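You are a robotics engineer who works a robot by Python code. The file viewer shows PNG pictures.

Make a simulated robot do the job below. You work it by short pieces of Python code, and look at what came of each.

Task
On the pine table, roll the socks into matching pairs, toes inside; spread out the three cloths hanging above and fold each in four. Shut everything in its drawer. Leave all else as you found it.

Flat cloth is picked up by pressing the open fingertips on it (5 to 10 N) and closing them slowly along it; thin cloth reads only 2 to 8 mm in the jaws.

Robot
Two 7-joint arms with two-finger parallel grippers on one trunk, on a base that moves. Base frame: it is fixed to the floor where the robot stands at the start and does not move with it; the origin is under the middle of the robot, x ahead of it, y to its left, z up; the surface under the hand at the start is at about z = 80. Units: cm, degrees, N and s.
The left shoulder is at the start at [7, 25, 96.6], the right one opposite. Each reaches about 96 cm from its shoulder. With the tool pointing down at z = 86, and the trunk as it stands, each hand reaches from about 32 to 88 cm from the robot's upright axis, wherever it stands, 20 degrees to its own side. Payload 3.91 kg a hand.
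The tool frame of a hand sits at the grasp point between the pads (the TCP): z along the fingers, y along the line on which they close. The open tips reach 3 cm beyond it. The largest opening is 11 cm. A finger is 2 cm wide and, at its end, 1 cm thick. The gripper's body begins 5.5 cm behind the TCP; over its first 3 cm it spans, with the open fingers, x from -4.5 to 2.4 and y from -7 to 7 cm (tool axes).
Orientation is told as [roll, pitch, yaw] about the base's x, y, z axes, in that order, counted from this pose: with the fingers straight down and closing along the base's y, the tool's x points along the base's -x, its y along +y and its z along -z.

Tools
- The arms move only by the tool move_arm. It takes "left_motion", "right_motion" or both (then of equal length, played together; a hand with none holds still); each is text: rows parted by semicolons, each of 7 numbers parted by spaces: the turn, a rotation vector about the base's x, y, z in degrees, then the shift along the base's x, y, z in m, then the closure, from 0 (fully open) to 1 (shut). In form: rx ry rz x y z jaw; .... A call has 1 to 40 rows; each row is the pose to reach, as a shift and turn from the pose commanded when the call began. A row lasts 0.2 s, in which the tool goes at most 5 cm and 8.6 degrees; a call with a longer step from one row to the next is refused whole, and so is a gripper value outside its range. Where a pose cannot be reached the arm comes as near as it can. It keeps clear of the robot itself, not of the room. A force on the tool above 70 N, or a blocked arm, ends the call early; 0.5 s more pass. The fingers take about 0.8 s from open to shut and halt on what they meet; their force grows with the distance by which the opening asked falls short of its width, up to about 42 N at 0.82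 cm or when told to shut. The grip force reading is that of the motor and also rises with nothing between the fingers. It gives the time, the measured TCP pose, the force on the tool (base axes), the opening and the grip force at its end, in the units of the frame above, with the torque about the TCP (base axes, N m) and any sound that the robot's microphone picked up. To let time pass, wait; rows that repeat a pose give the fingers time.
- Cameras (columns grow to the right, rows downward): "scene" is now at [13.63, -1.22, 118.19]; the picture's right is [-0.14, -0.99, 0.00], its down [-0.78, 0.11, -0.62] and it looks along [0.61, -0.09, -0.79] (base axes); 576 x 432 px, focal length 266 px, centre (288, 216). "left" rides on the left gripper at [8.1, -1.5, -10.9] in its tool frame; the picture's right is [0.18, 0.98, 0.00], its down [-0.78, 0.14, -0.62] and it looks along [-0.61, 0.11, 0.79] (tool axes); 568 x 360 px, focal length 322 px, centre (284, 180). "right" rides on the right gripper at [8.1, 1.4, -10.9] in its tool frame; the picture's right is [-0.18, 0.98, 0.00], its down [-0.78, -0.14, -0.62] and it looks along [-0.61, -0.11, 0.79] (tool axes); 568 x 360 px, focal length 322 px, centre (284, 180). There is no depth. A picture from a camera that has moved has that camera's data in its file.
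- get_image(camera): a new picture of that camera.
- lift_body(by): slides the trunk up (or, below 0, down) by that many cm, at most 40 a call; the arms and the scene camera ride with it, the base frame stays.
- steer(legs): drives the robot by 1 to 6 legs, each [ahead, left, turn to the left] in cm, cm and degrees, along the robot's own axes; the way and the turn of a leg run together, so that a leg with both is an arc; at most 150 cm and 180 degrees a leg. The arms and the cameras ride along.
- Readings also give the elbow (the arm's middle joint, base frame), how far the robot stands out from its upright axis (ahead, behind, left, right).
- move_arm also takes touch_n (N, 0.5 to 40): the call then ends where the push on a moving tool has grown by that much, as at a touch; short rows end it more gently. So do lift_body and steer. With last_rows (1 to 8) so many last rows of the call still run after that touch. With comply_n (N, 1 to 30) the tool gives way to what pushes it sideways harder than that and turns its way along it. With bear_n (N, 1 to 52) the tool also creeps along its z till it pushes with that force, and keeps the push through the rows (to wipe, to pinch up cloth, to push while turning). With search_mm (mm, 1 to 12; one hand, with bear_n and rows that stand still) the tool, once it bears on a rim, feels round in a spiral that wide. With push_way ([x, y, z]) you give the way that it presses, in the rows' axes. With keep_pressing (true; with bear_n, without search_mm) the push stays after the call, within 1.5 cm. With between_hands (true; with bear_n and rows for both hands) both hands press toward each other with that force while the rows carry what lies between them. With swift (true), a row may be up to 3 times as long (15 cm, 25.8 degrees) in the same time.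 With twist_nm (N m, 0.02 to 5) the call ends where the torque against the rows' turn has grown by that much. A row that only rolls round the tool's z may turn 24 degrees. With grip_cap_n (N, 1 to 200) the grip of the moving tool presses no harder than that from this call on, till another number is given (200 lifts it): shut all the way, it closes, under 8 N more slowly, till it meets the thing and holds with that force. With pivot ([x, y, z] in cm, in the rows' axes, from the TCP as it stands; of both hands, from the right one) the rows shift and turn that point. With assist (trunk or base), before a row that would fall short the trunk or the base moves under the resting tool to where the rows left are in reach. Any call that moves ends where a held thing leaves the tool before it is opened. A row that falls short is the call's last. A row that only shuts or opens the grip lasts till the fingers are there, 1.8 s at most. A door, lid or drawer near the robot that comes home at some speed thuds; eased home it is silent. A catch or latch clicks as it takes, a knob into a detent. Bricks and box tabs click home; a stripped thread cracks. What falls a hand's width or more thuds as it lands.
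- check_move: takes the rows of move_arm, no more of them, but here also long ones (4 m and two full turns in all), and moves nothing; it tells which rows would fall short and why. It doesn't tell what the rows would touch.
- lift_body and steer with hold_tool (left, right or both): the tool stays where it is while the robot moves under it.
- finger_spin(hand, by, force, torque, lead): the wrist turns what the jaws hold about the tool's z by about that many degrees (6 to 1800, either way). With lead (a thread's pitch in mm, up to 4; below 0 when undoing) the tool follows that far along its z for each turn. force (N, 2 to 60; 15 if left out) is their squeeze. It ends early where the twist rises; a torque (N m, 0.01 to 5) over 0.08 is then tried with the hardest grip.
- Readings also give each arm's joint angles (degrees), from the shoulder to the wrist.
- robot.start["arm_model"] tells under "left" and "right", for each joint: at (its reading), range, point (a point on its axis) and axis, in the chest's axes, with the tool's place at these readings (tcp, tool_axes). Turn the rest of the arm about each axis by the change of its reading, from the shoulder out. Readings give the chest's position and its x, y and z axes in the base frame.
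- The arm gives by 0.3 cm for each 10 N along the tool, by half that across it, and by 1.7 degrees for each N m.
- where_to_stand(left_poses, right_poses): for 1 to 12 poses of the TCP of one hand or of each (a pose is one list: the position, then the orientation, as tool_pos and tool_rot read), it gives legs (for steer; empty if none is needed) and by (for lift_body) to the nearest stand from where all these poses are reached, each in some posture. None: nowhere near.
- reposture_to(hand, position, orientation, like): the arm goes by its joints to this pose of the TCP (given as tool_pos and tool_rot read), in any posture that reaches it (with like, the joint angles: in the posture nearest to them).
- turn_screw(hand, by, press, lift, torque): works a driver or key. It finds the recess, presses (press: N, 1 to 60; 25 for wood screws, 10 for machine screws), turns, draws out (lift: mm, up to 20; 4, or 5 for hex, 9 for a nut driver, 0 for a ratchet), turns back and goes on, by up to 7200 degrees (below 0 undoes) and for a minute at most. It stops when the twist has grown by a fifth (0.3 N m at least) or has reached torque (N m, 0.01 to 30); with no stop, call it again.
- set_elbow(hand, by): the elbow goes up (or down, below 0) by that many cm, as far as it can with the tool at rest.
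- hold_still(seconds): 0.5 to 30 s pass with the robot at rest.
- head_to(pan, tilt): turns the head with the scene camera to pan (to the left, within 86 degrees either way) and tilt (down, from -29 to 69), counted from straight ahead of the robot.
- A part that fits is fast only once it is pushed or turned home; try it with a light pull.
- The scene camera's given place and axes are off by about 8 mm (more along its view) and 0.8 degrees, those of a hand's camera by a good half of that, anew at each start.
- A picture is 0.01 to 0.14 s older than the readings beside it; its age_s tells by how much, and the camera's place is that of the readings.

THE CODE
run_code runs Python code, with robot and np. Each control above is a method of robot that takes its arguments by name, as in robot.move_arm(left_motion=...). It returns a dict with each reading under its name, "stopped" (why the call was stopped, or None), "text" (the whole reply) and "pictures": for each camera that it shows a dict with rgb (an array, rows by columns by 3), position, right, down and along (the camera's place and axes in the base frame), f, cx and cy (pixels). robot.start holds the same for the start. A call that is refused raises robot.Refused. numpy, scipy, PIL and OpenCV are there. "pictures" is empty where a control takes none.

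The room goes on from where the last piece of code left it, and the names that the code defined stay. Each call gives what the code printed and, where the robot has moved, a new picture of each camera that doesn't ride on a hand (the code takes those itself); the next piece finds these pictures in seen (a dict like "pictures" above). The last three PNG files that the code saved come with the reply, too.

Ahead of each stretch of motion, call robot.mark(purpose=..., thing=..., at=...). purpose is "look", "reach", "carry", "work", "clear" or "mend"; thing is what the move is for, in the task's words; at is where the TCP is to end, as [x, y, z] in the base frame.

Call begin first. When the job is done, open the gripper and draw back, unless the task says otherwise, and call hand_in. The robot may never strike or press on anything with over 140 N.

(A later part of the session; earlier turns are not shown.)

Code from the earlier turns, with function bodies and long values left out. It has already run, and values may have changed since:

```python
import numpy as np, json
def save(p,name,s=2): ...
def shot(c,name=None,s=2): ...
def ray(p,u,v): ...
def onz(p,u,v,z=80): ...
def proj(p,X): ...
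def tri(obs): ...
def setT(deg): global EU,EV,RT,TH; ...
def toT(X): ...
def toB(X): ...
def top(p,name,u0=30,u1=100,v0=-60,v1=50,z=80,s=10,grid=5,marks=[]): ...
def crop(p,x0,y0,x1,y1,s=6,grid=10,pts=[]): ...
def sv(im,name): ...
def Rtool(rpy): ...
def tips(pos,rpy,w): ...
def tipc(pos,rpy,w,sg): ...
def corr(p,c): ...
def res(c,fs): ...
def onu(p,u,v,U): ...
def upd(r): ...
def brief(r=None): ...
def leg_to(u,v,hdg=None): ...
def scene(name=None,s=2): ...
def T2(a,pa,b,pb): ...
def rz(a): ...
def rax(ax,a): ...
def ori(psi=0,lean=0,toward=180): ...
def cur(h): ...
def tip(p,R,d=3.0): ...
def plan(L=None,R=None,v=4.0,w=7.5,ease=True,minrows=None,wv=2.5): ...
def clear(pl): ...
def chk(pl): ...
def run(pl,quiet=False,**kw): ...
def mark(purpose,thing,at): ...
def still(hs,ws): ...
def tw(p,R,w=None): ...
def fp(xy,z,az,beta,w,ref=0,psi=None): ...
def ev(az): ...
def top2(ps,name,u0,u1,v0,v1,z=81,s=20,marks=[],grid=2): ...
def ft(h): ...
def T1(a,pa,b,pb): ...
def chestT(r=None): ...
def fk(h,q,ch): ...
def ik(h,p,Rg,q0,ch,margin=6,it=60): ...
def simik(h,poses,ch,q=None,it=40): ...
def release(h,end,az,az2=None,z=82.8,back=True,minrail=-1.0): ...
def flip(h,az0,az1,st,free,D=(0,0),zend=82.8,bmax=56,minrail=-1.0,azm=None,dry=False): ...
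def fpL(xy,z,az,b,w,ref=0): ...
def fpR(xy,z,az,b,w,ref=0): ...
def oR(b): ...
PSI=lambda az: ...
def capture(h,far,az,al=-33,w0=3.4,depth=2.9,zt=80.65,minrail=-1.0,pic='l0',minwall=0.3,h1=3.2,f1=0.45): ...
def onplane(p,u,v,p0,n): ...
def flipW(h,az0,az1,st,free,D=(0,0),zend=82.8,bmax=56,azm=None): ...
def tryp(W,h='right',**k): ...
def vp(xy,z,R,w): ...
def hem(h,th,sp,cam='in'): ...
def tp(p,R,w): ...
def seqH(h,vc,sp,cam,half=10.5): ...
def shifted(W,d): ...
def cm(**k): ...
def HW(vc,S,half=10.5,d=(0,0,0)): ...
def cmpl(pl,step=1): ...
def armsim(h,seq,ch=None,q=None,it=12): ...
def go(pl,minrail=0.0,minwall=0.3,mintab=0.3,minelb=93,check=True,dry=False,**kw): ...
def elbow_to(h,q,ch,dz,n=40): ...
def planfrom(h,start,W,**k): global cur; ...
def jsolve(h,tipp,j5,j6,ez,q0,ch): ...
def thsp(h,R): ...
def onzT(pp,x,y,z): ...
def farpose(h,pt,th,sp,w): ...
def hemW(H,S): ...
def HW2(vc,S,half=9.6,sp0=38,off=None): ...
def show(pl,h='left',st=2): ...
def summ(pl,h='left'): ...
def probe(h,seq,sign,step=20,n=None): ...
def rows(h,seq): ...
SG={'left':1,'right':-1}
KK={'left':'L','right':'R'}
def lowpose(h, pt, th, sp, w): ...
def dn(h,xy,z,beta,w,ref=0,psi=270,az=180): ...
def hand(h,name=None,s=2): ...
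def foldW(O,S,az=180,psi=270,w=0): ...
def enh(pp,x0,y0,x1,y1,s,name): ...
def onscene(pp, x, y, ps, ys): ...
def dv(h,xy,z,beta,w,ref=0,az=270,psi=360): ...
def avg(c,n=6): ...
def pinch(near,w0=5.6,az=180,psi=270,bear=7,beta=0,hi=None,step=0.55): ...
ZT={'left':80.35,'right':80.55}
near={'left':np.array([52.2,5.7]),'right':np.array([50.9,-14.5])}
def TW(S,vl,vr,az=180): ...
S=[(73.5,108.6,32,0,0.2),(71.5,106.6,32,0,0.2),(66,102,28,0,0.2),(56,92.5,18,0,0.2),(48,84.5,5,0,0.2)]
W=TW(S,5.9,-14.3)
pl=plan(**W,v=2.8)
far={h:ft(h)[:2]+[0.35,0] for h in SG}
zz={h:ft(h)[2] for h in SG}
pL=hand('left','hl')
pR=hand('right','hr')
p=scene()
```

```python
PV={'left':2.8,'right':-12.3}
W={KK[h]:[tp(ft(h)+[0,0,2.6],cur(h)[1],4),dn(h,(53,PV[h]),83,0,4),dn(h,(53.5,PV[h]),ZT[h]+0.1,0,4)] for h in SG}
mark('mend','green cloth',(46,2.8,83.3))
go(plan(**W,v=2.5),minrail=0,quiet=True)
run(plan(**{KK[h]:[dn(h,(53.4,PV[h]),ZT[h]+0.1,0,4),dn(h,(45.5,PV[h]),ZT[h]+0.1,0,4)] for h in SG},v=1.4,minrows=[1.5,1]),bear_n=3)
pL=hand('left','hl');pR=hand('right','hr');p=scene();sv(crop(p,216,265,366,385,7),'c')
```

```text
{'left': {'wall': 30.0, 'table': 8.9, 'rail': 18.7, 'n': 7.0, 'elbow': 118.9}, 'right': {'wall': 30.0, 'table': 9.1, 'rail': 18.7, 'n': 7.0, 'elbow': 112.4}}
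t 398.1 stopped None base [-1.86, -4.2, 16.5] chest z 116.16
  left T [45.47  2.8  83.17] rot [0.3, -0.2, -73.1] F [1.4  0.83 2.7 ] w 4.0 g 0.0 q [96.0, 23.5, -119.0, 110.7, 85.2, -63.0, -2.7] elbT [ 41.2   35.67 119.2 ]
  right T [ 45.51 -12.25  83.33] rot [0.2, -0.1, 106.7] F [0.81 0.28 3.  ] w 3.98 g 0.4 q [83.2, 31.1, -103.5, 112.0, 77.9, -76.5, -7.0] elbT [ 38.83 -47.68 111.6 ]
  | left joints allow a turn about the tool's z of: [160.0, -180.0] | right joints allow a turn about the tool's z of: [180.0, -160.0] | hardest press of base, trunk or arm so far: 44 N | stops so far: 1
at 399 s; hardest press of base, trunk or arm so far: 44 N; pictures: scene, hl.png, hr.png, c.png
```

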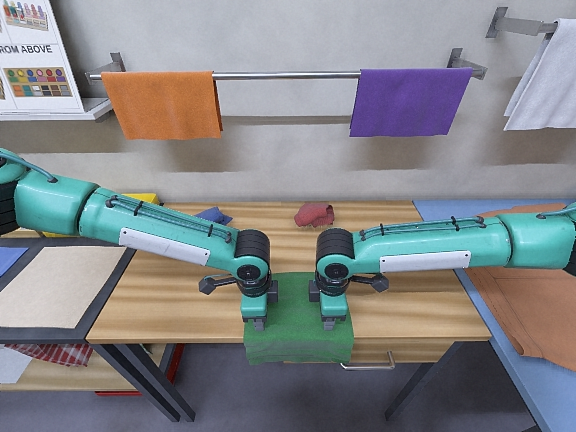

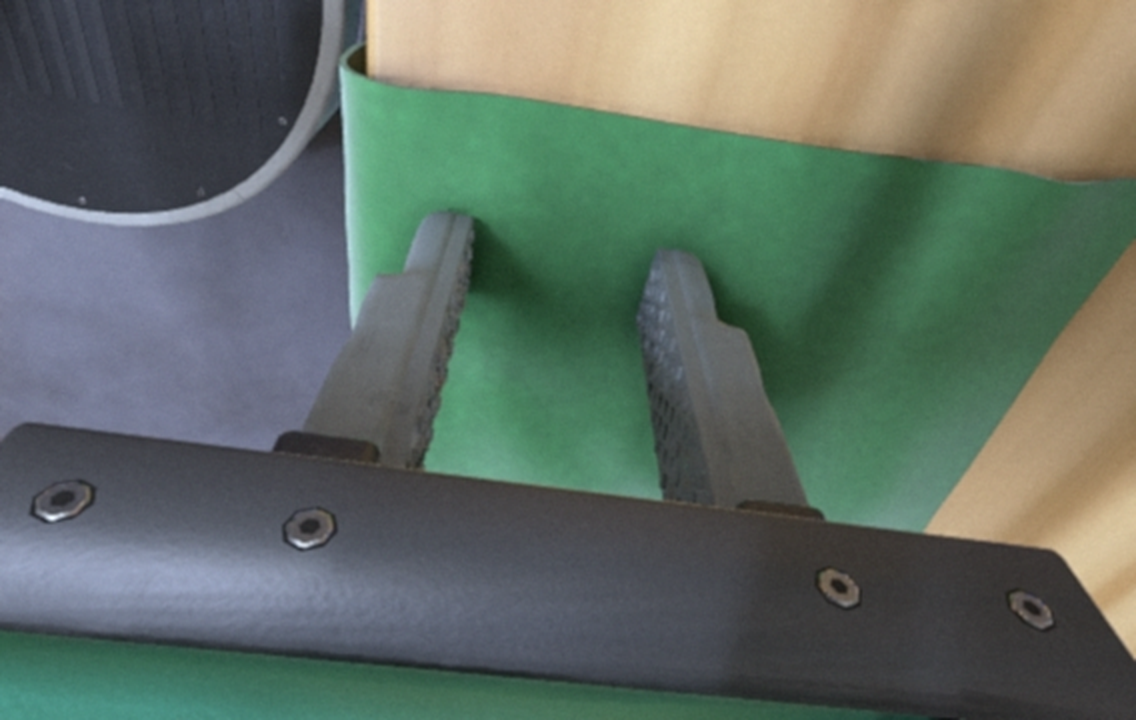

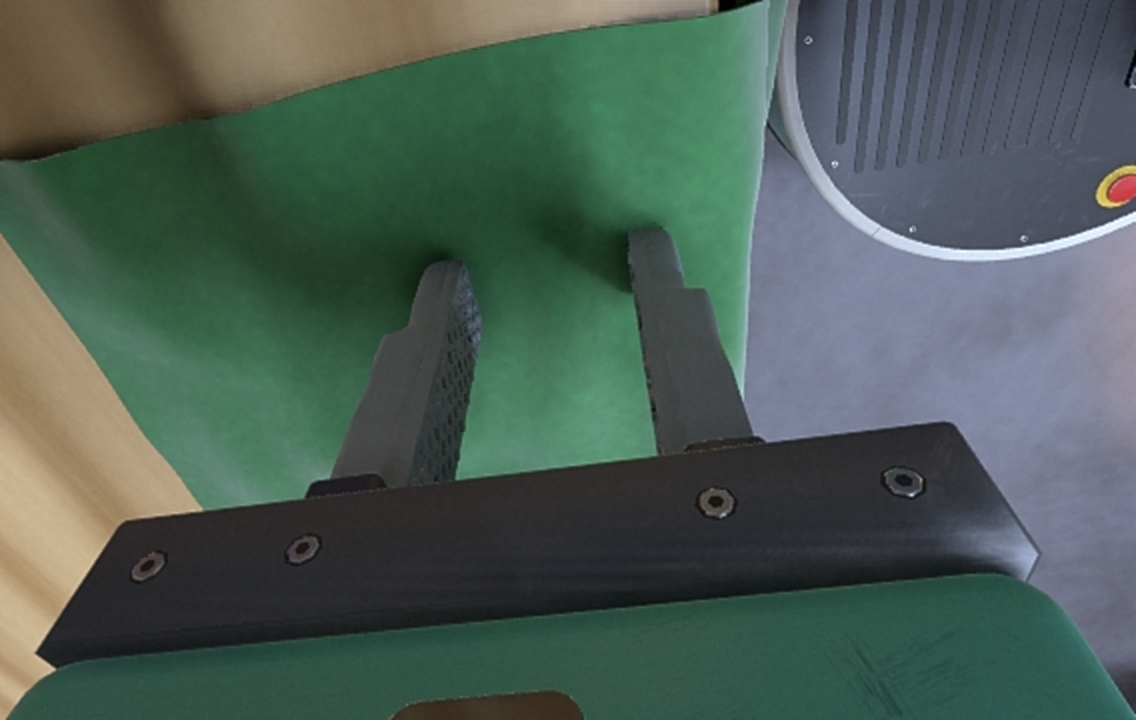

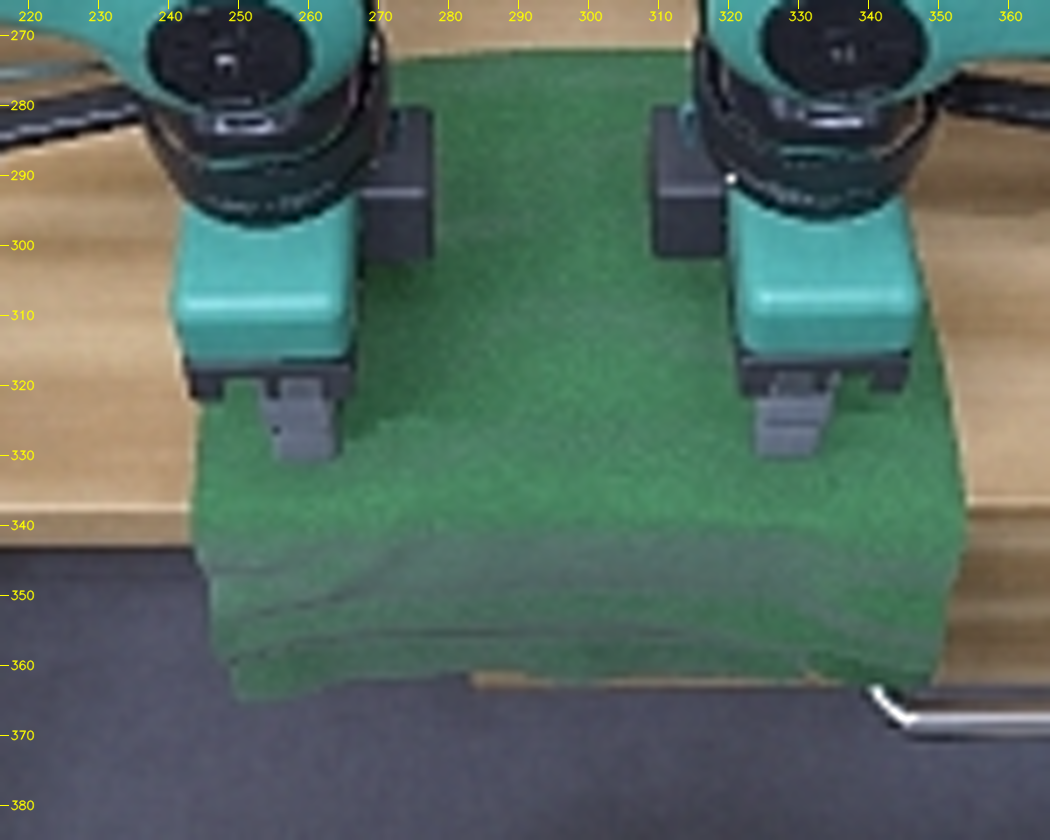

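```python
zz={h:ft(h)[2] for h in SG}
run(plan(**{KK[h]:[dn(h,(54.4,PV[h]),zz[h],0,4)] for h in SG},v=1.4),bear_n=3)
p=scene();sv(crop(p,216,225,366,365,6),'c');top(p,'t1',33,73,-25,20,80.2,16)
def EW(S,vl,vr):
    return {'L':[tp((u,vl+d,z),hem('left',th,sp,'out'),w) for u,z,th,sp,w,d in S],'R':[tp((u,vr-d,z),hem('right',th,sp,'out'),w) for u,z,th,sp,w,d in S]}
for sp,th in [(30,-12),(40,-12),(30,-25)]:
    S=[(53,84,-85,5,4,0),(40,87,-50,sp*0.7,4,2),(35,80,th,sp,4,2),(40.2,79,th,sp,4,0),(41,84,-30,sp,0,0),(52,92,-60,sp*0.8,0,0),(64,82,-100,15,0,0)]
    pl=plan(**EW(S,4.5,-15.5),v=4.5,w=8.3);print(sp,th,len(pl['left']),summ(pl),summ(pl,'right'));go(pl,dry=True)
    if th==-12 and sp==30: show(pl,'right',3)
```

```text
t 401.2 stopped None base [-1.86, -4.2, 16.5] chest z 116.16
  left T [54.31  2.75 83.19] rot [-0.2, -0.2, -73.1] F [0.09 0.29 2.4 ] w 4.0 g 0.1 q [93.5, 21.5, -115.5, 94.7, 91.5, -65.4, -17.6] elbT [ 41.73  34.35 117.7 ]
  right T [ 54.36 -12.29  83.39] rot [-0.2, 0.3, 106.5] F [-0.33  0.31  2.5 ] w 3.98 g 0.4 q [83.0, 27.5, -100.9, 96.4, 81.6, -76.9, -19.3] elbT [ 39.95 -45.4  111.39]
  | left joints allow a turn about the tool's z of: [150.0, -190.0] | right joints allow a turn about the tool's z of: [190.0, -150.0] | hardest press of base, trunk or arm so far: 44 N | stops so far: 1
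30 -12 24 end q [  95.   18. -122.   68.  128.  -62.  -54.] elb 100..130 j5 -58..128 maxstep 25 err 2.4 end q [  88.   25. -108.   70.  114.  -69.  -51.] elb 99..120 j5 -65..114 maxstep 24 err 3.4
{'left': {'wall': 17.3, 'table': -6.4, 'rail': 6.1, 'n': 24.0, 'elbow': 100.2}, 'right': {'wall': 17.3, 'table': -6.4, 'rail': 6.1, 'n': 24.0, 'elbow': 98.6}}
left hand would fall short: row 7, 8, 9, 10 (row 7: joint 4 at its end (1 is at the shoulder); short by 1.4 cm and 5.0 degrees; another posture of the arm reaches the last pose; with assist the robot looks for a place from which the rows are in reach)
right hand would fall short: row 7, 8, 9, 10, 11 (row 7: joint 4 at its end (1 is at the shoulder); short by 2.1 cm and 8.0 degrees; another posture of the arm reaches the last pose; with assist the robot looks for a place from which the rows are in reach)
   0 [ 53.6 -14.3  88.4] [  84.   32. -100.  101.   81.  -75.  -20.] [ 39. -48. 112.] 0.0 0.0
   3 [ 44.3 -18.4  91.3] [  83.   49. -101.  129.   54.  -65.   -6.] [ 31. -58. 113.] 0.0 0.0
   6 [ 35.1 -19.8  90.8] [  69.   60. -106.  144.    7.  -63.    8.] [ 24. -62. 108.] 3.3 3.8
   9 [ 30.5 -20.4  83.4] [  47.   61. -113.  139.  -51.  -61.   19.] [ 19. -63. 101.] 0.0 0.0
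   12 [ 35.6 -18.5  80.9] [  48.   56. -110.  130.  -53.  -57.   24.] [ 21. -61.  99.] 0.0 0.0
   15 [ 39.8 -18.3  91.1] [  73.   58. -107.  141.    5.  -52.    9.] [ 25. -62. 109.] 0.0 0.0
   18 [ 51.2 -17.8  96.8] [  97.   49. -109.  121.   68.  -47.  -14.] [ 32. -57. 119.] 0.0 0.0
   21 [ 60.7 -17.3  92.8] [  95.   35. -109.   90.  105.  -59.  -41.] [ 38. -50. 118.] 0.0 0.0
40 -12 26 end q [  97.   17. -127.   68.  132.  -60.  -55.] elb 100..136 j5 -67..132 maxstep 31 err 1.6 end q [  92.   24. -116.   70.  121.  -65.  -54.] elb 99..123 j5 -74..121 maxstep 24 err 2.0
{'left': {'wall': 17.3, 'table': -6.6, 'rail': 6.1, 'n': 26.0, 'elbow': 100.3}, 'right': {'wall': 17.3, 'table': -6.6, 'rail': 6.1, 'n': 26.0, 'elbow': 99.3}}
left hand would fall short: row 8, 9 (row 8: joint 4 at its end (1 is at the shoulder); short by 1.3 cm and 6.0 degrees; another posture of the arm reaches the last pose; with assist the robot looks for a place from which the rows are in reach)
right hand would fall short: row 8, 9, 10 (row 8: joint 4 at its end (1 is at the shoulder); short by 1.8 cm and 8.0 degrees; another posture of the arm reaches the last pose; with assist the robot looks for a place from which the rows are in reach)
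30 -25 22 end q [  95.   18. -122.   68.  127.  -62.  -53.] elb 103..130 j5 -44..127 maxstep 25 err 2.3 end q [  88.   25. -107.   70.  114.  -70.  -51.] elb 101..120 j5 -48..114 maxstep 23 err 3.3
{'left': {'wall': 17.3, 'table': -4.7, 'rail': 6.1, 'n': 22.0, 'elbow': 102.4}, 'right': {'wall': 17.3, 'table': -4.7, 'rail': 6.1, 'n': 22.0, 'elbow': 100.5}}
left hand would fall short: row 7, 8, 9 (row 7: joint 4 at its end (1 is at the shoulder); short by 1.7 cm and 5.0 degrees; another posture of the arm reaches the last pose; with assist the robot looks for a place from which the rows are in reach)
right hand would fall short: row 7, 8, 9, 10 (row 7: joint 4 at its end (1 is at the shoulder); short by 2.5 cm and 8.0 degrees; another posture of the arm reaches the last pose; with assist the robot looks for a place from which the rows are in reach)
at 402 s; hardest press of base, trunk or arm so far: 44 N; pictures: scene, c.png, t1.png
```

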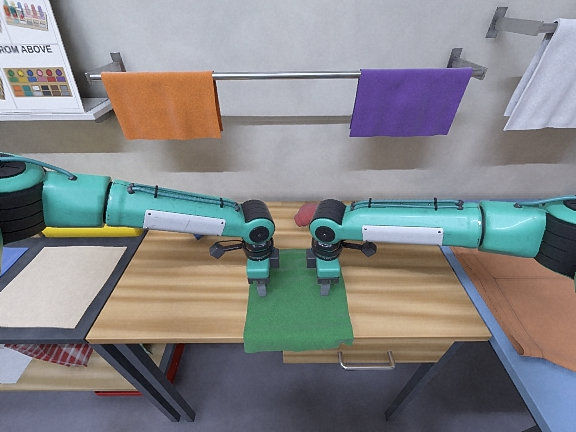

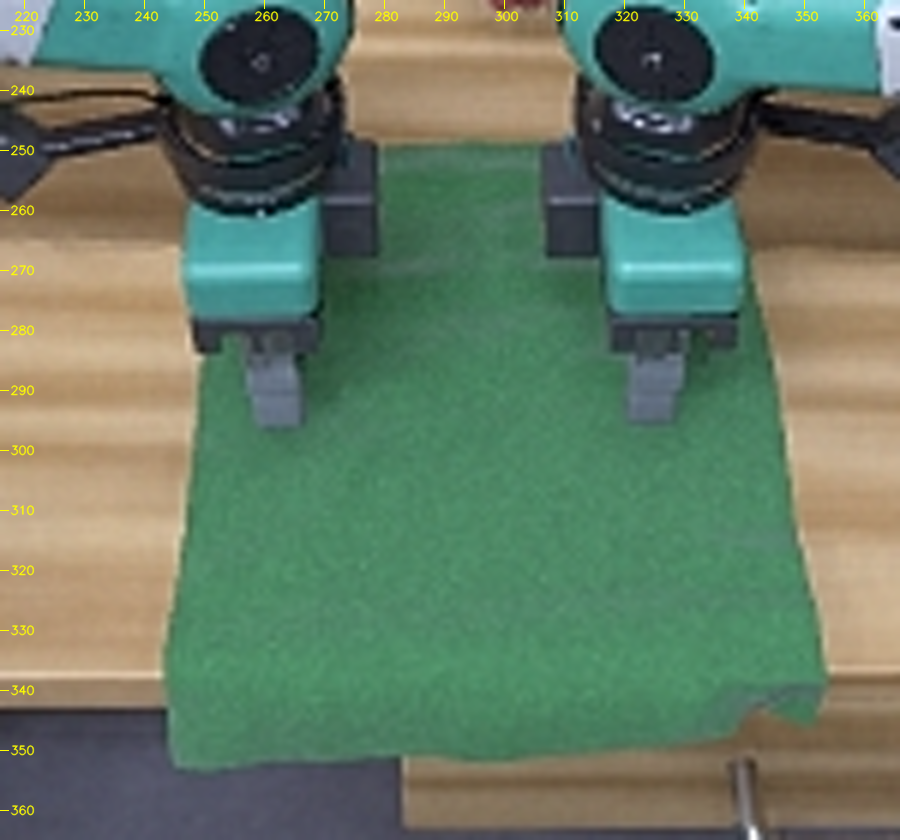

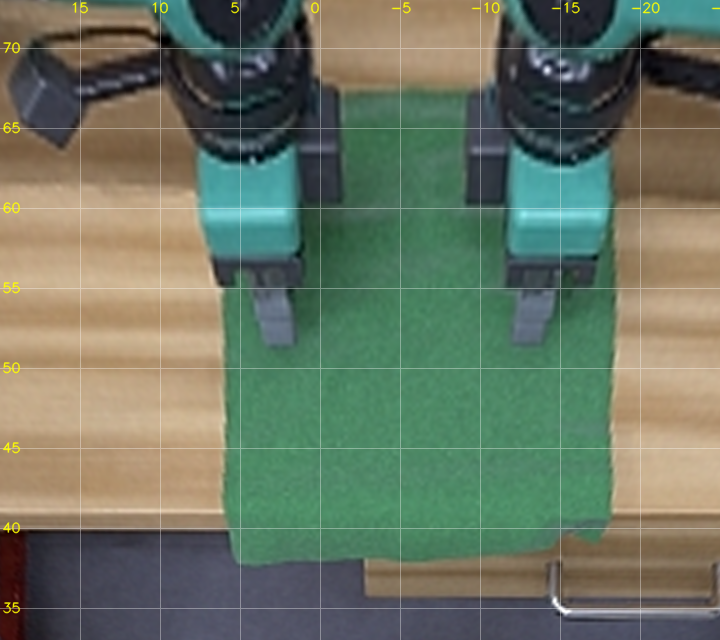

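```python
def dbox(q,lo,hi):
    d=np.maximum(np.maximum(np.array(lo)-q,q-np.array(hi)),0);n=np.linalg.norm(d)
    return n if n>0 else -min((q-np.array(lo)).min(),(np.array(hi)-q).min())
OBS=[((41,-120,77),(91,120,80)),((42,-43,64),(91,-2.6,77)),((37.2,-29.2,70.2),(42,-15.4,71.8))]
def clear(pl):
    o={}
    for h,seq in pl.items():
        a=b=c=99
        for p_,R,w in seq:
            box=np.array([p_+R@[x,y,z] for x in(-4.5,-1,2.4) for y in(-7,-3.5,0,3.5,7) for z in(-5.5,-8.5)]+[p_+R@[x,y,z] for x in(7,10) for y in(-3,3) for z in(-9.5,-13.5)])
            wr=p_-19*R[:,2]
            a=min(a,90.5-box[:,0].max(),90.5-wr[0]-5.5)
            for lo,hi in OBS:
                d=np.maximum(np.maximum(np.array(lo)-box,box-np.array(hi)),0);n=np.linalg.norm(d,axis=1)
                b=min(b,n.min() if n.min()>0 else -1,dbox(wr,lo,hi)-5.5)
            for q,rad in [(wr,5.2)]+[(x,0) for x in box]:
                c=min(c,np.hypot(max(76.5-q[0],0,q[0]-80),max(110-q[2],0,q[2]-125.3))-rad)
        o[h]=dict(wall=round(a,1),table=round(b,1),rail=round(c,1),n=len(seq))
    return o
def lowW(S,vl,vr):
    """waypoints by the lower finger's inner tip edge: (u,z,theta,splay,w,outward)"""
    return {'L':[farpose2('left',(u,vl+d,z),th,sp,w) for u,z,th,sp,w,d in S],'R':[farpose2('right',(u,vr-d,z),th,sp,w) for u,z,th,sp,w,d in S]}
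def farpose2(h,pt,th,sp,w):
    R=hem(h,th,sp,'out');t=np.radians(th);n=np.array([np.sin(t),0,-np.cos(t)])
    return tp(np.array(pt,float)-n*max(w,0.2)/2,R,w)
for dz in (6,9):
  for sp,th in [(30,-20),(22,-20)]:
    S=[(40,84,-55,sp*0.7,4.5,1.5),(35.5,77.5,-33,sp,4.5,1.5),(37.5,75.6,th,sp,4.5,1),(39.8,76,th,sp,4.5,0),(39.8,80,th,sp,0,0),(42,84,-35,sp,0,0),(52,92,-60,sp*0.8,0,0),(64,82,-100,15,0,0)]
    W=lowW(S,3.8,-16);print(clear(plan(**W,v=4.5,w=8.3)))
    W={k:shifted(x,(0,0,-dz)) for k,x in W.items()}
    pl=plan(**W,v=4.5,w=8.3);print(dz,sp,th,len(pl['left']),summ(pl),summ(pl,'right'),cmpl(pl)[0][:200])
```

```text
{'left': {'wall': np.float64(17.2), 'table': np.float64(6.0), 'rail': np.float64(6.0), 'n': 25}, 'right': {'wall': np.float64(17.2), 'table': np.float64(5.4), 'rail': np.float64(6.0), 'n': 25}}
6 30 -20 25 end q [  89.   16. -122.   63.  126.  -59.  -55.] elb 97..127 j5 -53..126 maxstep 26 err 0.0 end q [  83.   24. -108.   65.  112.  -66.  -55.] elb 96..117 j5 -61..112 maxstep 22 err 0.0 every row is in reach
{'left': {'wall': np.float64(17.2), 'table': np.float64(7.0), 'rail': np.float64(6.0), 'n': 24}, 'right': {'wall': np.float64(17.2), 'table': np.float64(6.0), 'rail': np.float64(6.0), 'n': 24}}
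6 22 -20 24 end q [  86.   17. -117.   63.  120.  -62.  -54.] elb 98..124 j5 -43..120 maxstep 20 err 0.0 end q [  81.   24. -105.   65.  110.  -68.  -54.] elb 96..116 j5 -53..110 maxstep 22 err 0.0 every row is in reach
{'left': {'wall': np.float64(17.2), 'table': np.float64(6.0), 'rail': np.float64(6.0), 'n': 25}, 'right': {'wall': np.float64(17.2), 'table': np.float64(5.4), 'rail': np.float64(6.0), 'n': 25}}
9 30 -20 25 end q [  86.   14. -123.   60.  126.  -58.  -57.] elb 95..126 j5 -56..126 maxstep 28 err 0.0 end q [  80.   22. -110.   62.  113.  -64.  -57.] elb 94..116 j5 -65..113 maxstep 22 err 0.0 every row is in reach
{'left': {'wall': np.float64(17.2), 'table': np.float64(7.0), 'rail': np.float64(6.0), 'n': 24}, 'right': {'wall': np.float64(17.2), 'table': np.float64(6.0), 'rail': np.float64(6.0), 'n': 24}}
9 22 -20 24 end q [  84.   16. -118.   60.  120.  -60.  -55.] elb 96..122 j5 -45..120 maxstep 21 err 0.0 end q [  79.   23. -106.   62.  110.  -66.  -56.] elb 94..115 j5 -55..110 maxstep 21 err 0.0 every row is in reach
at 402 s; hardest press of base, trunk or arm so far: 44 N; pictures: scene
```

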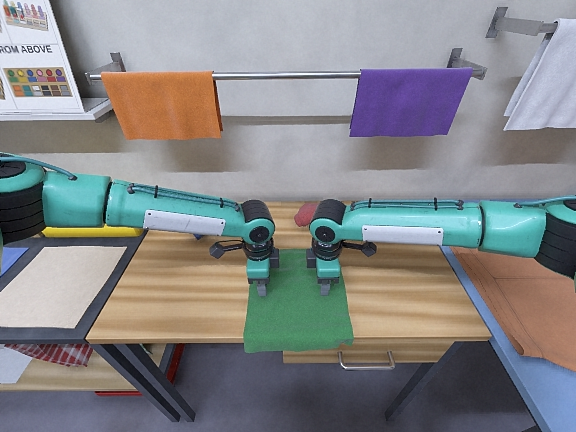

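```python
mark('reach','green cloth hem',(35,3.8,78))
r=upd(robot.lift_body(by=6))
sp=26
S=[(42,85.5,-60,sp*0.6,4.5,1),(36,82,-45,sp,5,1.5),(35.2,77.5,-30,sp,5,1.5),(36.5,75.9,-20,sp,5,1)]
pl=plan(**lowW(S,3.6,-15.8),v=3.5,w=7.5);go(pl,minrail=0)
pL=hand('left','hl');pR=hand('right','hr');p=scene();top(p,'t1',33,73,-25,20,80.2,16)
```

```text
{'left': {'wall': 30.7, 'table': 9.4, 'rail': 19.4, 'n': 12.0, 'elbow': 102.4}, 'right': {'wall': 30.8, 'table': 8.7, 'rail': 19.5, 'n': 12.0, 'elbow': 101.6}}
t 406.0 stopped None base [-1.87, -4.2, 16.5] chest z 122.17
  left T [34.84  5.79 79.24] rot [71.7, -8.3, -97.8] F [0.99 2.94 0.2 ] w 5.0 g 0.1 q [49.7, 41.2, -123.2, 122.9, -51.0, -73.2, 27.7] elbT [ 26.96  46.41 101.2 ]
  right T [ 34.69 -18.07  79.21] rot [-72.1, -8.6, 131.4] F [0.57 0.14 0.4 ] w 4.97 g 0.0 q [37.5, 53.3, -109.0, 123.8, -58.8, -60.3, 26.5] elbT [ 18.85 -59.65 101.61]
  | left joints allow a turn about the tool's z of: [210.0, -310.0] | right joints allow a turn about the tool's z of: [320.0, -210.0] | hardest press of base, trunk or arm so far: 44 N | stops so far: 1
at 406 s; hardest press of base, trunk or arm so far: 44 N; pictures: scene, hl.png, hr.png, t1.png
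```

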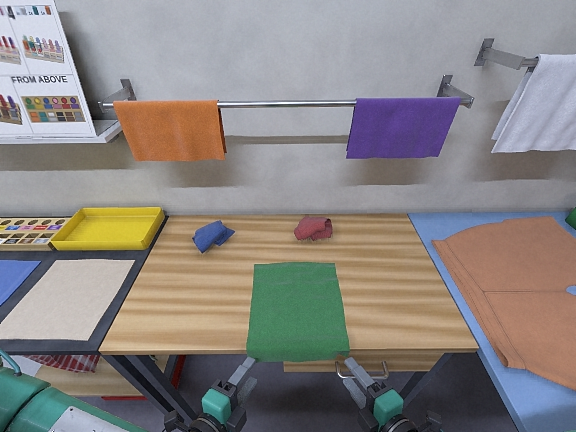

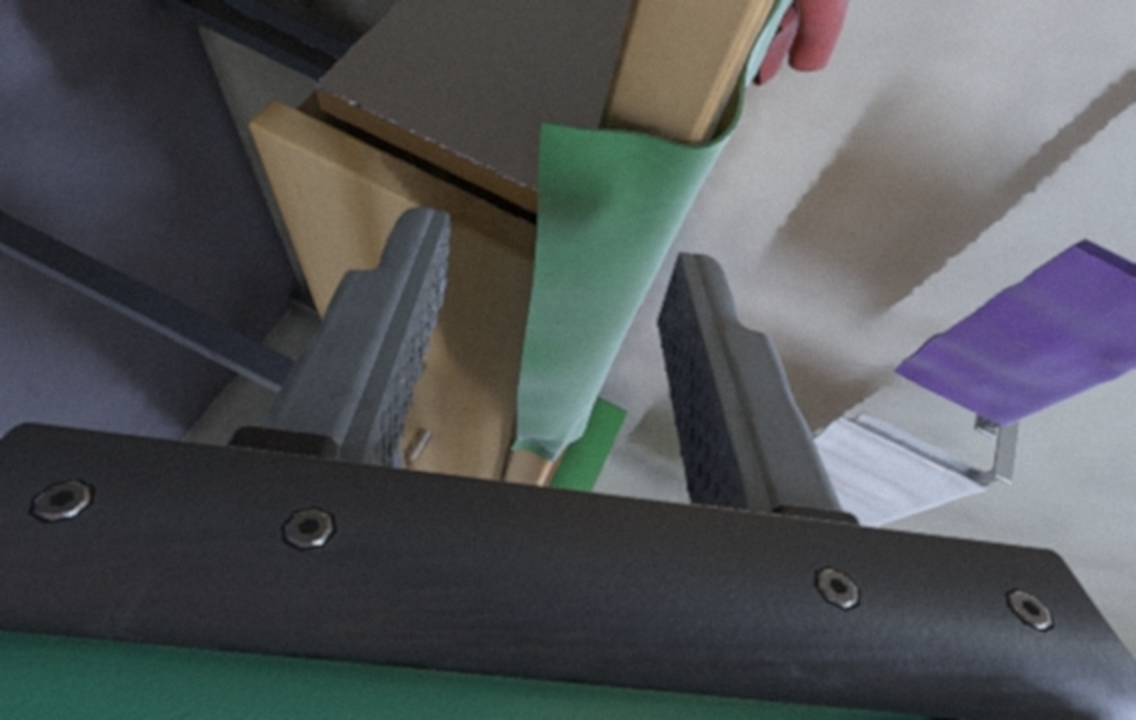

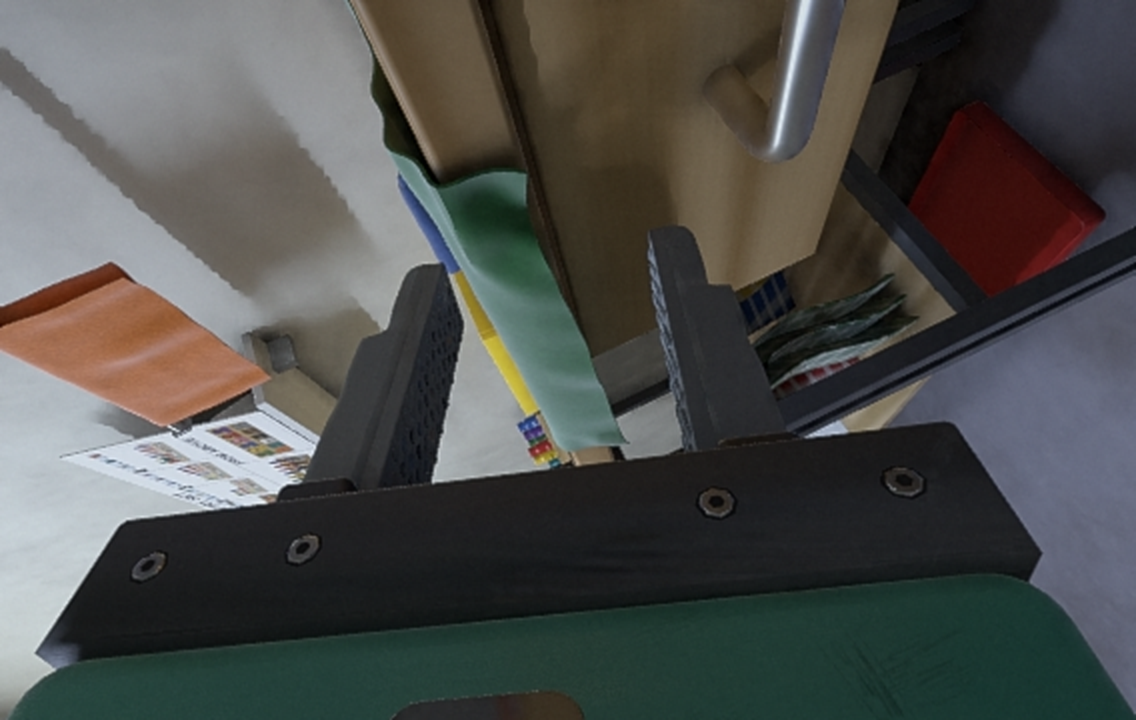

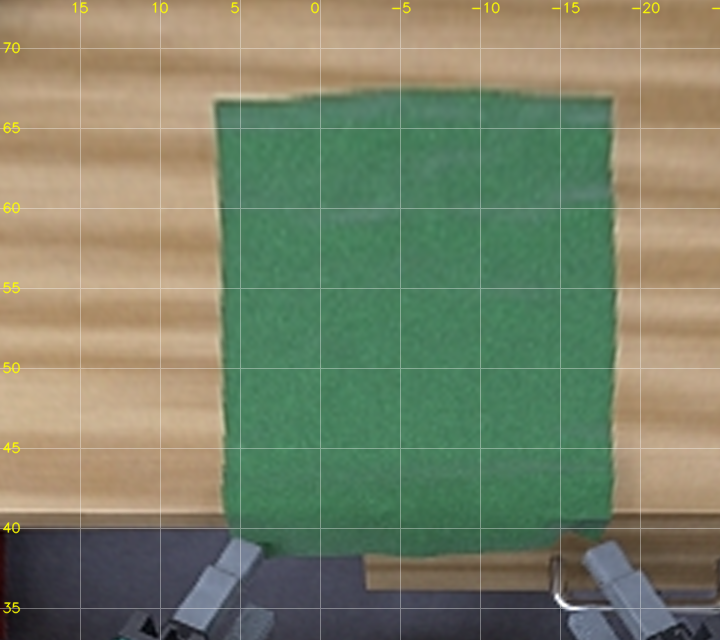

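```python
print('L corner',T2(pL,(541,125),pR,(626,442)))
print('R corner',T2(pL,(512,446),pR,(526,172)))
def onv(pp,x,y,V):
    o,d=ray(pp,x/2,y/2);o=toT(o);d=toT(d);return np.round(o+d*(V-o[1])/d[1],2)
for q in [(541,125),(600,128),(690,146),(735,120)]: print('L side',onv(pL,*q,5.9))
for q in [(526,172),(440,185),(385,145)]: print('R side',onv(pR,*q,-18.0))
for q in [(535,260),(522,350)]: print('L hem',[np.round(onu(pL,q[0]/2,q[1]/2,U),1) for U in (38.5,39.5)])
for q in [(530,220),(560,290),(590,360)]: print('R hem',[np.round(onu(pR,q[0]/2,q[1]/2,U),1) for U in (39,40)])
print('table lower edge',[np.round(onu(pL,612/2,100/2,U),1) for U in (40.5,41,41.5)],[np.round(onu(pR,500/2,100/2,U),1) for U in (40.5,41,41.5)])
```

```text
L corner (array([40.05,  5.9 , 76.31]), [array([-1.3, -0.3]), array([-0.6,  0.1])])
R corner (array([ 39.91, -17.83,  77.8 ]), [array([-1.3, -0.4]), array([-3.1,  0.9])])
L side [40.08  5.9  76.38]
L side [40.82  5.9  77.69]
L side [41.57  5.9  79.94]
L side [43.15  5.9  80.71]
R side [ 39.72 -18.    77.67]
R side [ 40.54 -18.    79.74]
R side [ 42.7  -18.    80.59]
L hem [array([38.5,  2.7, 77.4]), array([39.5,  1.2, 77.1])]
L hem [array([38.5, -2.9, 77.6]), array([39.5, -5. , 77.4])]
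R hem [array([ 39. , -17.1,  78.1]), array([ 40. , -15.9,  77.9])]
R hem [array([ 39. , -13.5,  77.8]), array([ 40. , -12. ,  77.6])]
R hem [array([39. , -8.2, 77.4]), array([40. , -6.1, 77.2])]
table lower edge [array([40.5,  7.1, 77.9]), array([41. ,  6.7, 77.8]), array([41.5,  6.3, 77.7])] [array([ 40.5, -19.7,  77.6]), array([ 41. , -19.2,  77.5]), array([ 41.5, -18.8,  77.5])]
at 406 s; hardest press of base, trunk or arm so far: 44 N; pictures: none, as the robot has not moved
```

```python
def low2(SL,SR): return {'L':[farpose2('left',q[:3],*q[3:]) for q in SL],'R':[farpose2('right',q[:3],*q[3:]) for q in SR]}
SL=[(38.5,4.4,75.2,-8,26,6.4),(40.7,3.9,75.4,-3,26,6.4),(40.5,3.9,76.5,-3,26,6.0),(39.6,3.9,77.6,-3,26,5.0),(39.0,3.9,79.0,-3,26,4.0)]
SR=[(38.5,-16.3,76.0,-8,26,6.4),(40.3,-15.8,76.4,-3,26,6.4),(40.3,-15.8,77.6,-3,26,6.0),(39.8,-15.8,78.4,-3,26,5.0),(39.4,-15.8,79.2,-3,26,4.0)]
pl=plan(**low2(SL,SR),v=1.2,w=6,wv=1.0);go(pl,minrail=0)
pL=hand('left','hl');pR=hand('right','hr')
```

```text
{'left': {'wall': 55.9, 'table': 6.8, 'rail': 48.1, 'n': 8.0, 'elbow': 99.5}, 'right': {'wall': 56.2, 'table': 4.1, 'rail': 47.8, 'n': 8.0, 'elbow': 99.5}}
t 408.1 stopped None base [-1.86, -4.2, 16.5] chest z 122.06
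  left T [36.41  5.26 81.15] rot [87.4, -1.6, -99.4] F [1.04 3.13 0.5 ] w 3.98 g 0.0 q [47.8, 39.1, -122.8, 117.4, -66.6, -79.2, 27.2] elbT [26.96 45.27 99.7 ]
  right T [ 36.85 -17.12  81.33] rot [-87.1, -1.4, 132.7] F [0.88 0.15 0.1 ] w 4.0 g 0.0 q [36.3, 50.1, -107.8, 118.5, -74.1, -66.4, 28.0] elbT [ 19.4  -58.15  99.92]
  | left joints allow a turn about the tool's z of: [210.0, -150.0] | right joints allow a turn about the tool's z of: [140.0, -210.0] | hardest press of base, trunk or arm so far: 44 N | stops so far: 1
at 408 s; hardest press of base, trunk or arm so far: 44 N; pictures: scene, hl.png, hr.png
```

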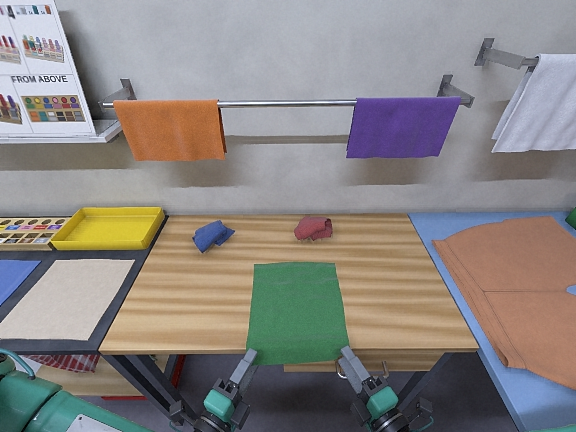

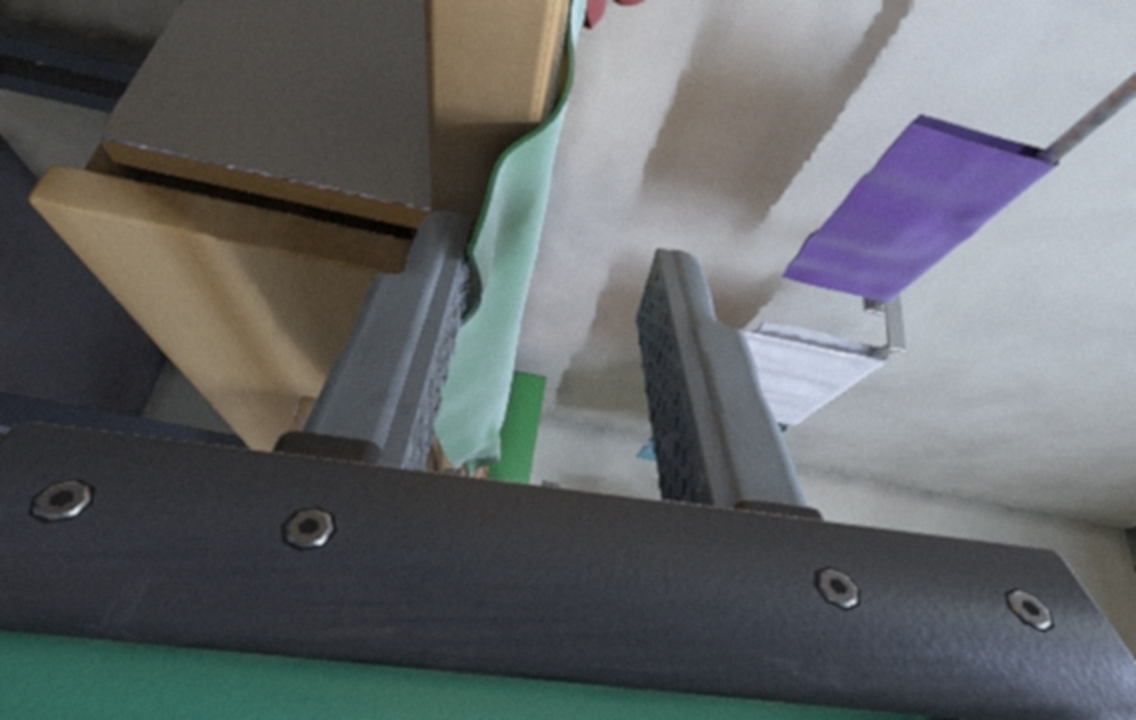

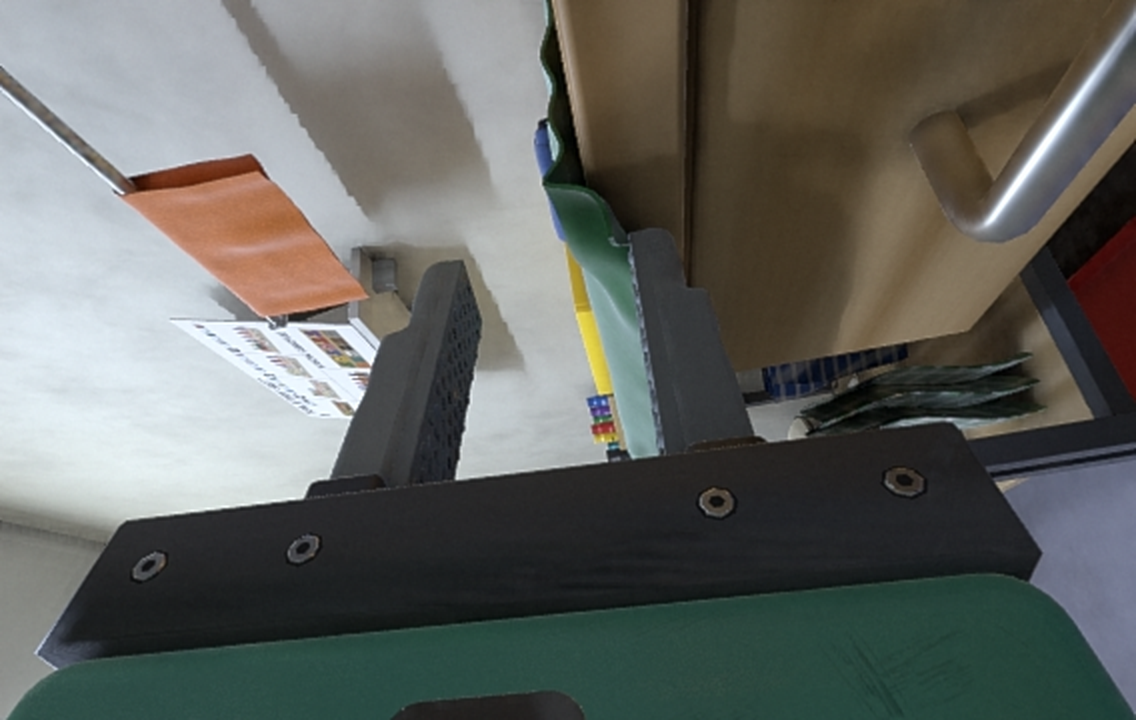

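```python
SL=[(39.6,3.9,79.9,-4,26,3.0),(40.2,3.9,80.3,-5,26,1.6),(40.2,3.9,80.7,-6,26,0)]
SR=[(39.9,-15.9,80.0,-4,26,3.0),(40.3,-15.9,80.5,-5,26,1.6),(40.3,-15.9,80.9,-6,26,0)]
pl=plan(**low2(SL[:2],SR[:2]),v=1.0,w=6,wv=1.0);go(pl,minrail=0,quiet=True)
pL=hand('left','hl0');pR=hand('right','hr0')
```

```text
{'left': {'wall': 56.2, 'table': 7.5, 'rail': 47.3, 'n': 4.0, 'elbow': 100.0}, 'right': {'wall': 56.1, 'table': 5.1, 'rail': 47.1, 'n': 4.0, 'elbow': 100.1}}
at 409 s; hardest press of base, trunk or arm so far: 44 N; pictures: scene, hl0.png, hr0.png
```

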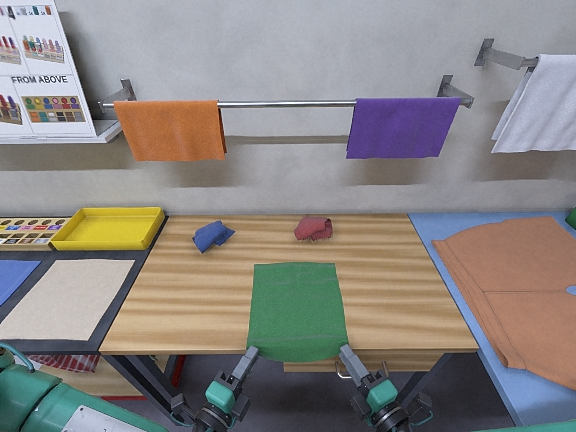

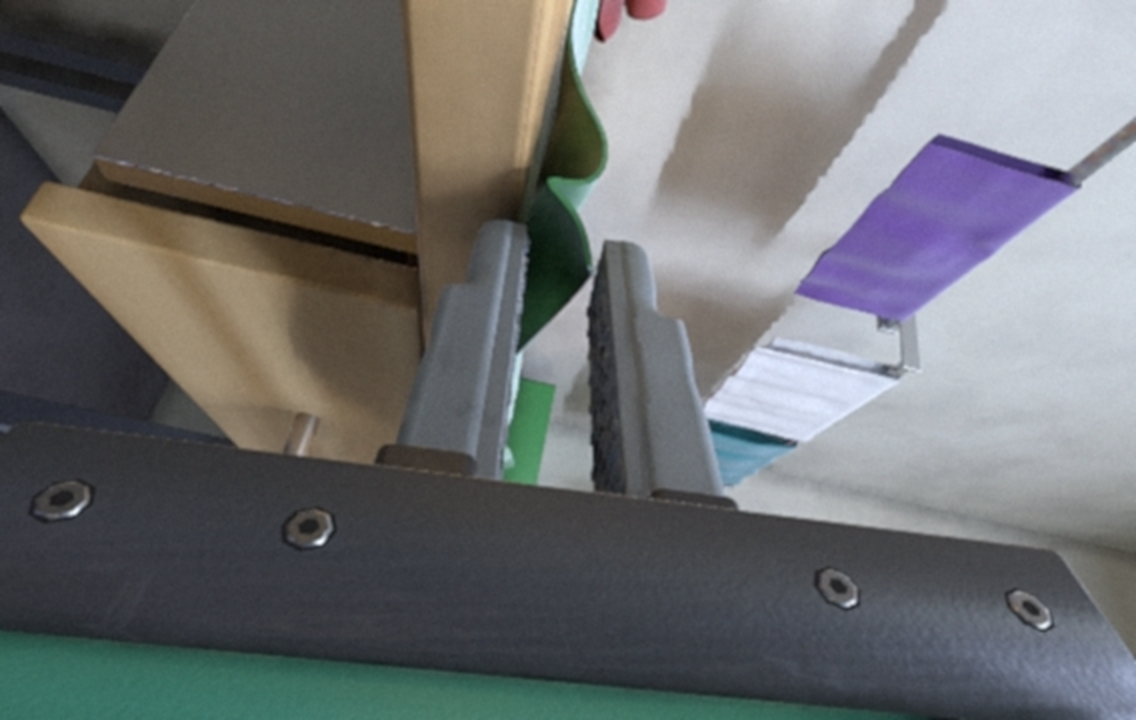

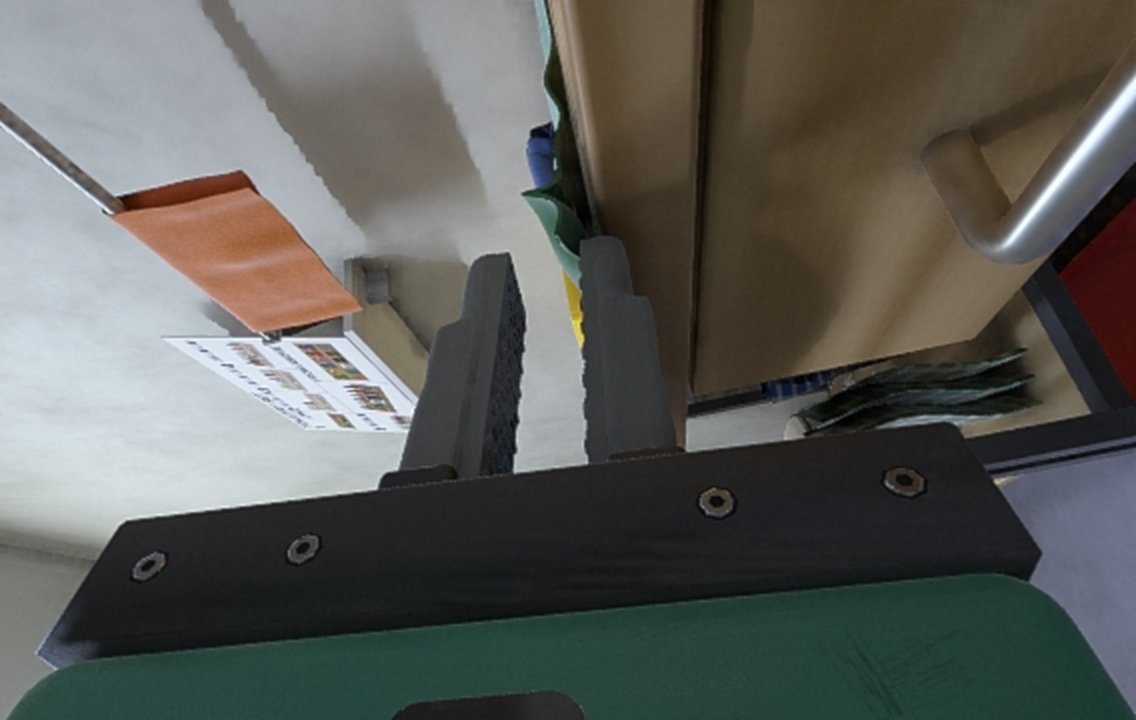

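```python
pl=plan(**low2([(40.2,3.9,80.6,-6,26,0),(40.0,3.9,81.3,-8,26,0)],[(40.3,-15.9,80.8,-6,26,0),(40.0,-15.9,81.5,-8,26,0)]),v=1.0,w=6,wv=0.9,minrows=[2,2]);go(pl,minrail=0)
pL=hand('left','hl0');pR=hand('right','hr0');p=scene();sv(crop(p,226,320,366,400,8),'c')
```

```text
{'left': {'wall': 56.0, 'table': 7.4, 'rail': 46.9, 'n': 5.0, 'elbow': 100.6}, 'right': {'wall': 56.0, 'table': 4.9, 'rail': 46.8, 'n': 5.0, 'elbow': 100.4}}
t 410.6 stopped None base [-1.86, -4.2, 16.5] chest z 122.18
  left T [37.35  5.23 81.74] rot [82.8, -3.3, -99.2] F [ 0.9   2.65 -0.2 ] w 0.2 g 41.5 q [49.9, 40.1, -121.9, 120.0, -60.2, -76.2, 26.6] elbT [ 27.44  45.85 101.  ]
  right T [ 37.28 -17.26  81.92] rot [-82.6, -3.4, 132.2] F [0.69 0.21 0.1 ] w 0.0 g 32.0 q [37.3, 51.4, -106.7, 121.4, -67.5, -63.7, 25.9] elbT [ 19.47 -58.66 100.82]
  | left joints allow a turn about the tool's z of: [210.0, -160.0] | right joints allow a turn about the tool's z of: [150.0, -210.0] | hardest press of base, trunk or arm so far: 44 N | stops so far: 1
at 411 s; hardest press of base, trunk or arm so far: 44 N; pictures: scene, hl0.png, hr0.png, c.png
```

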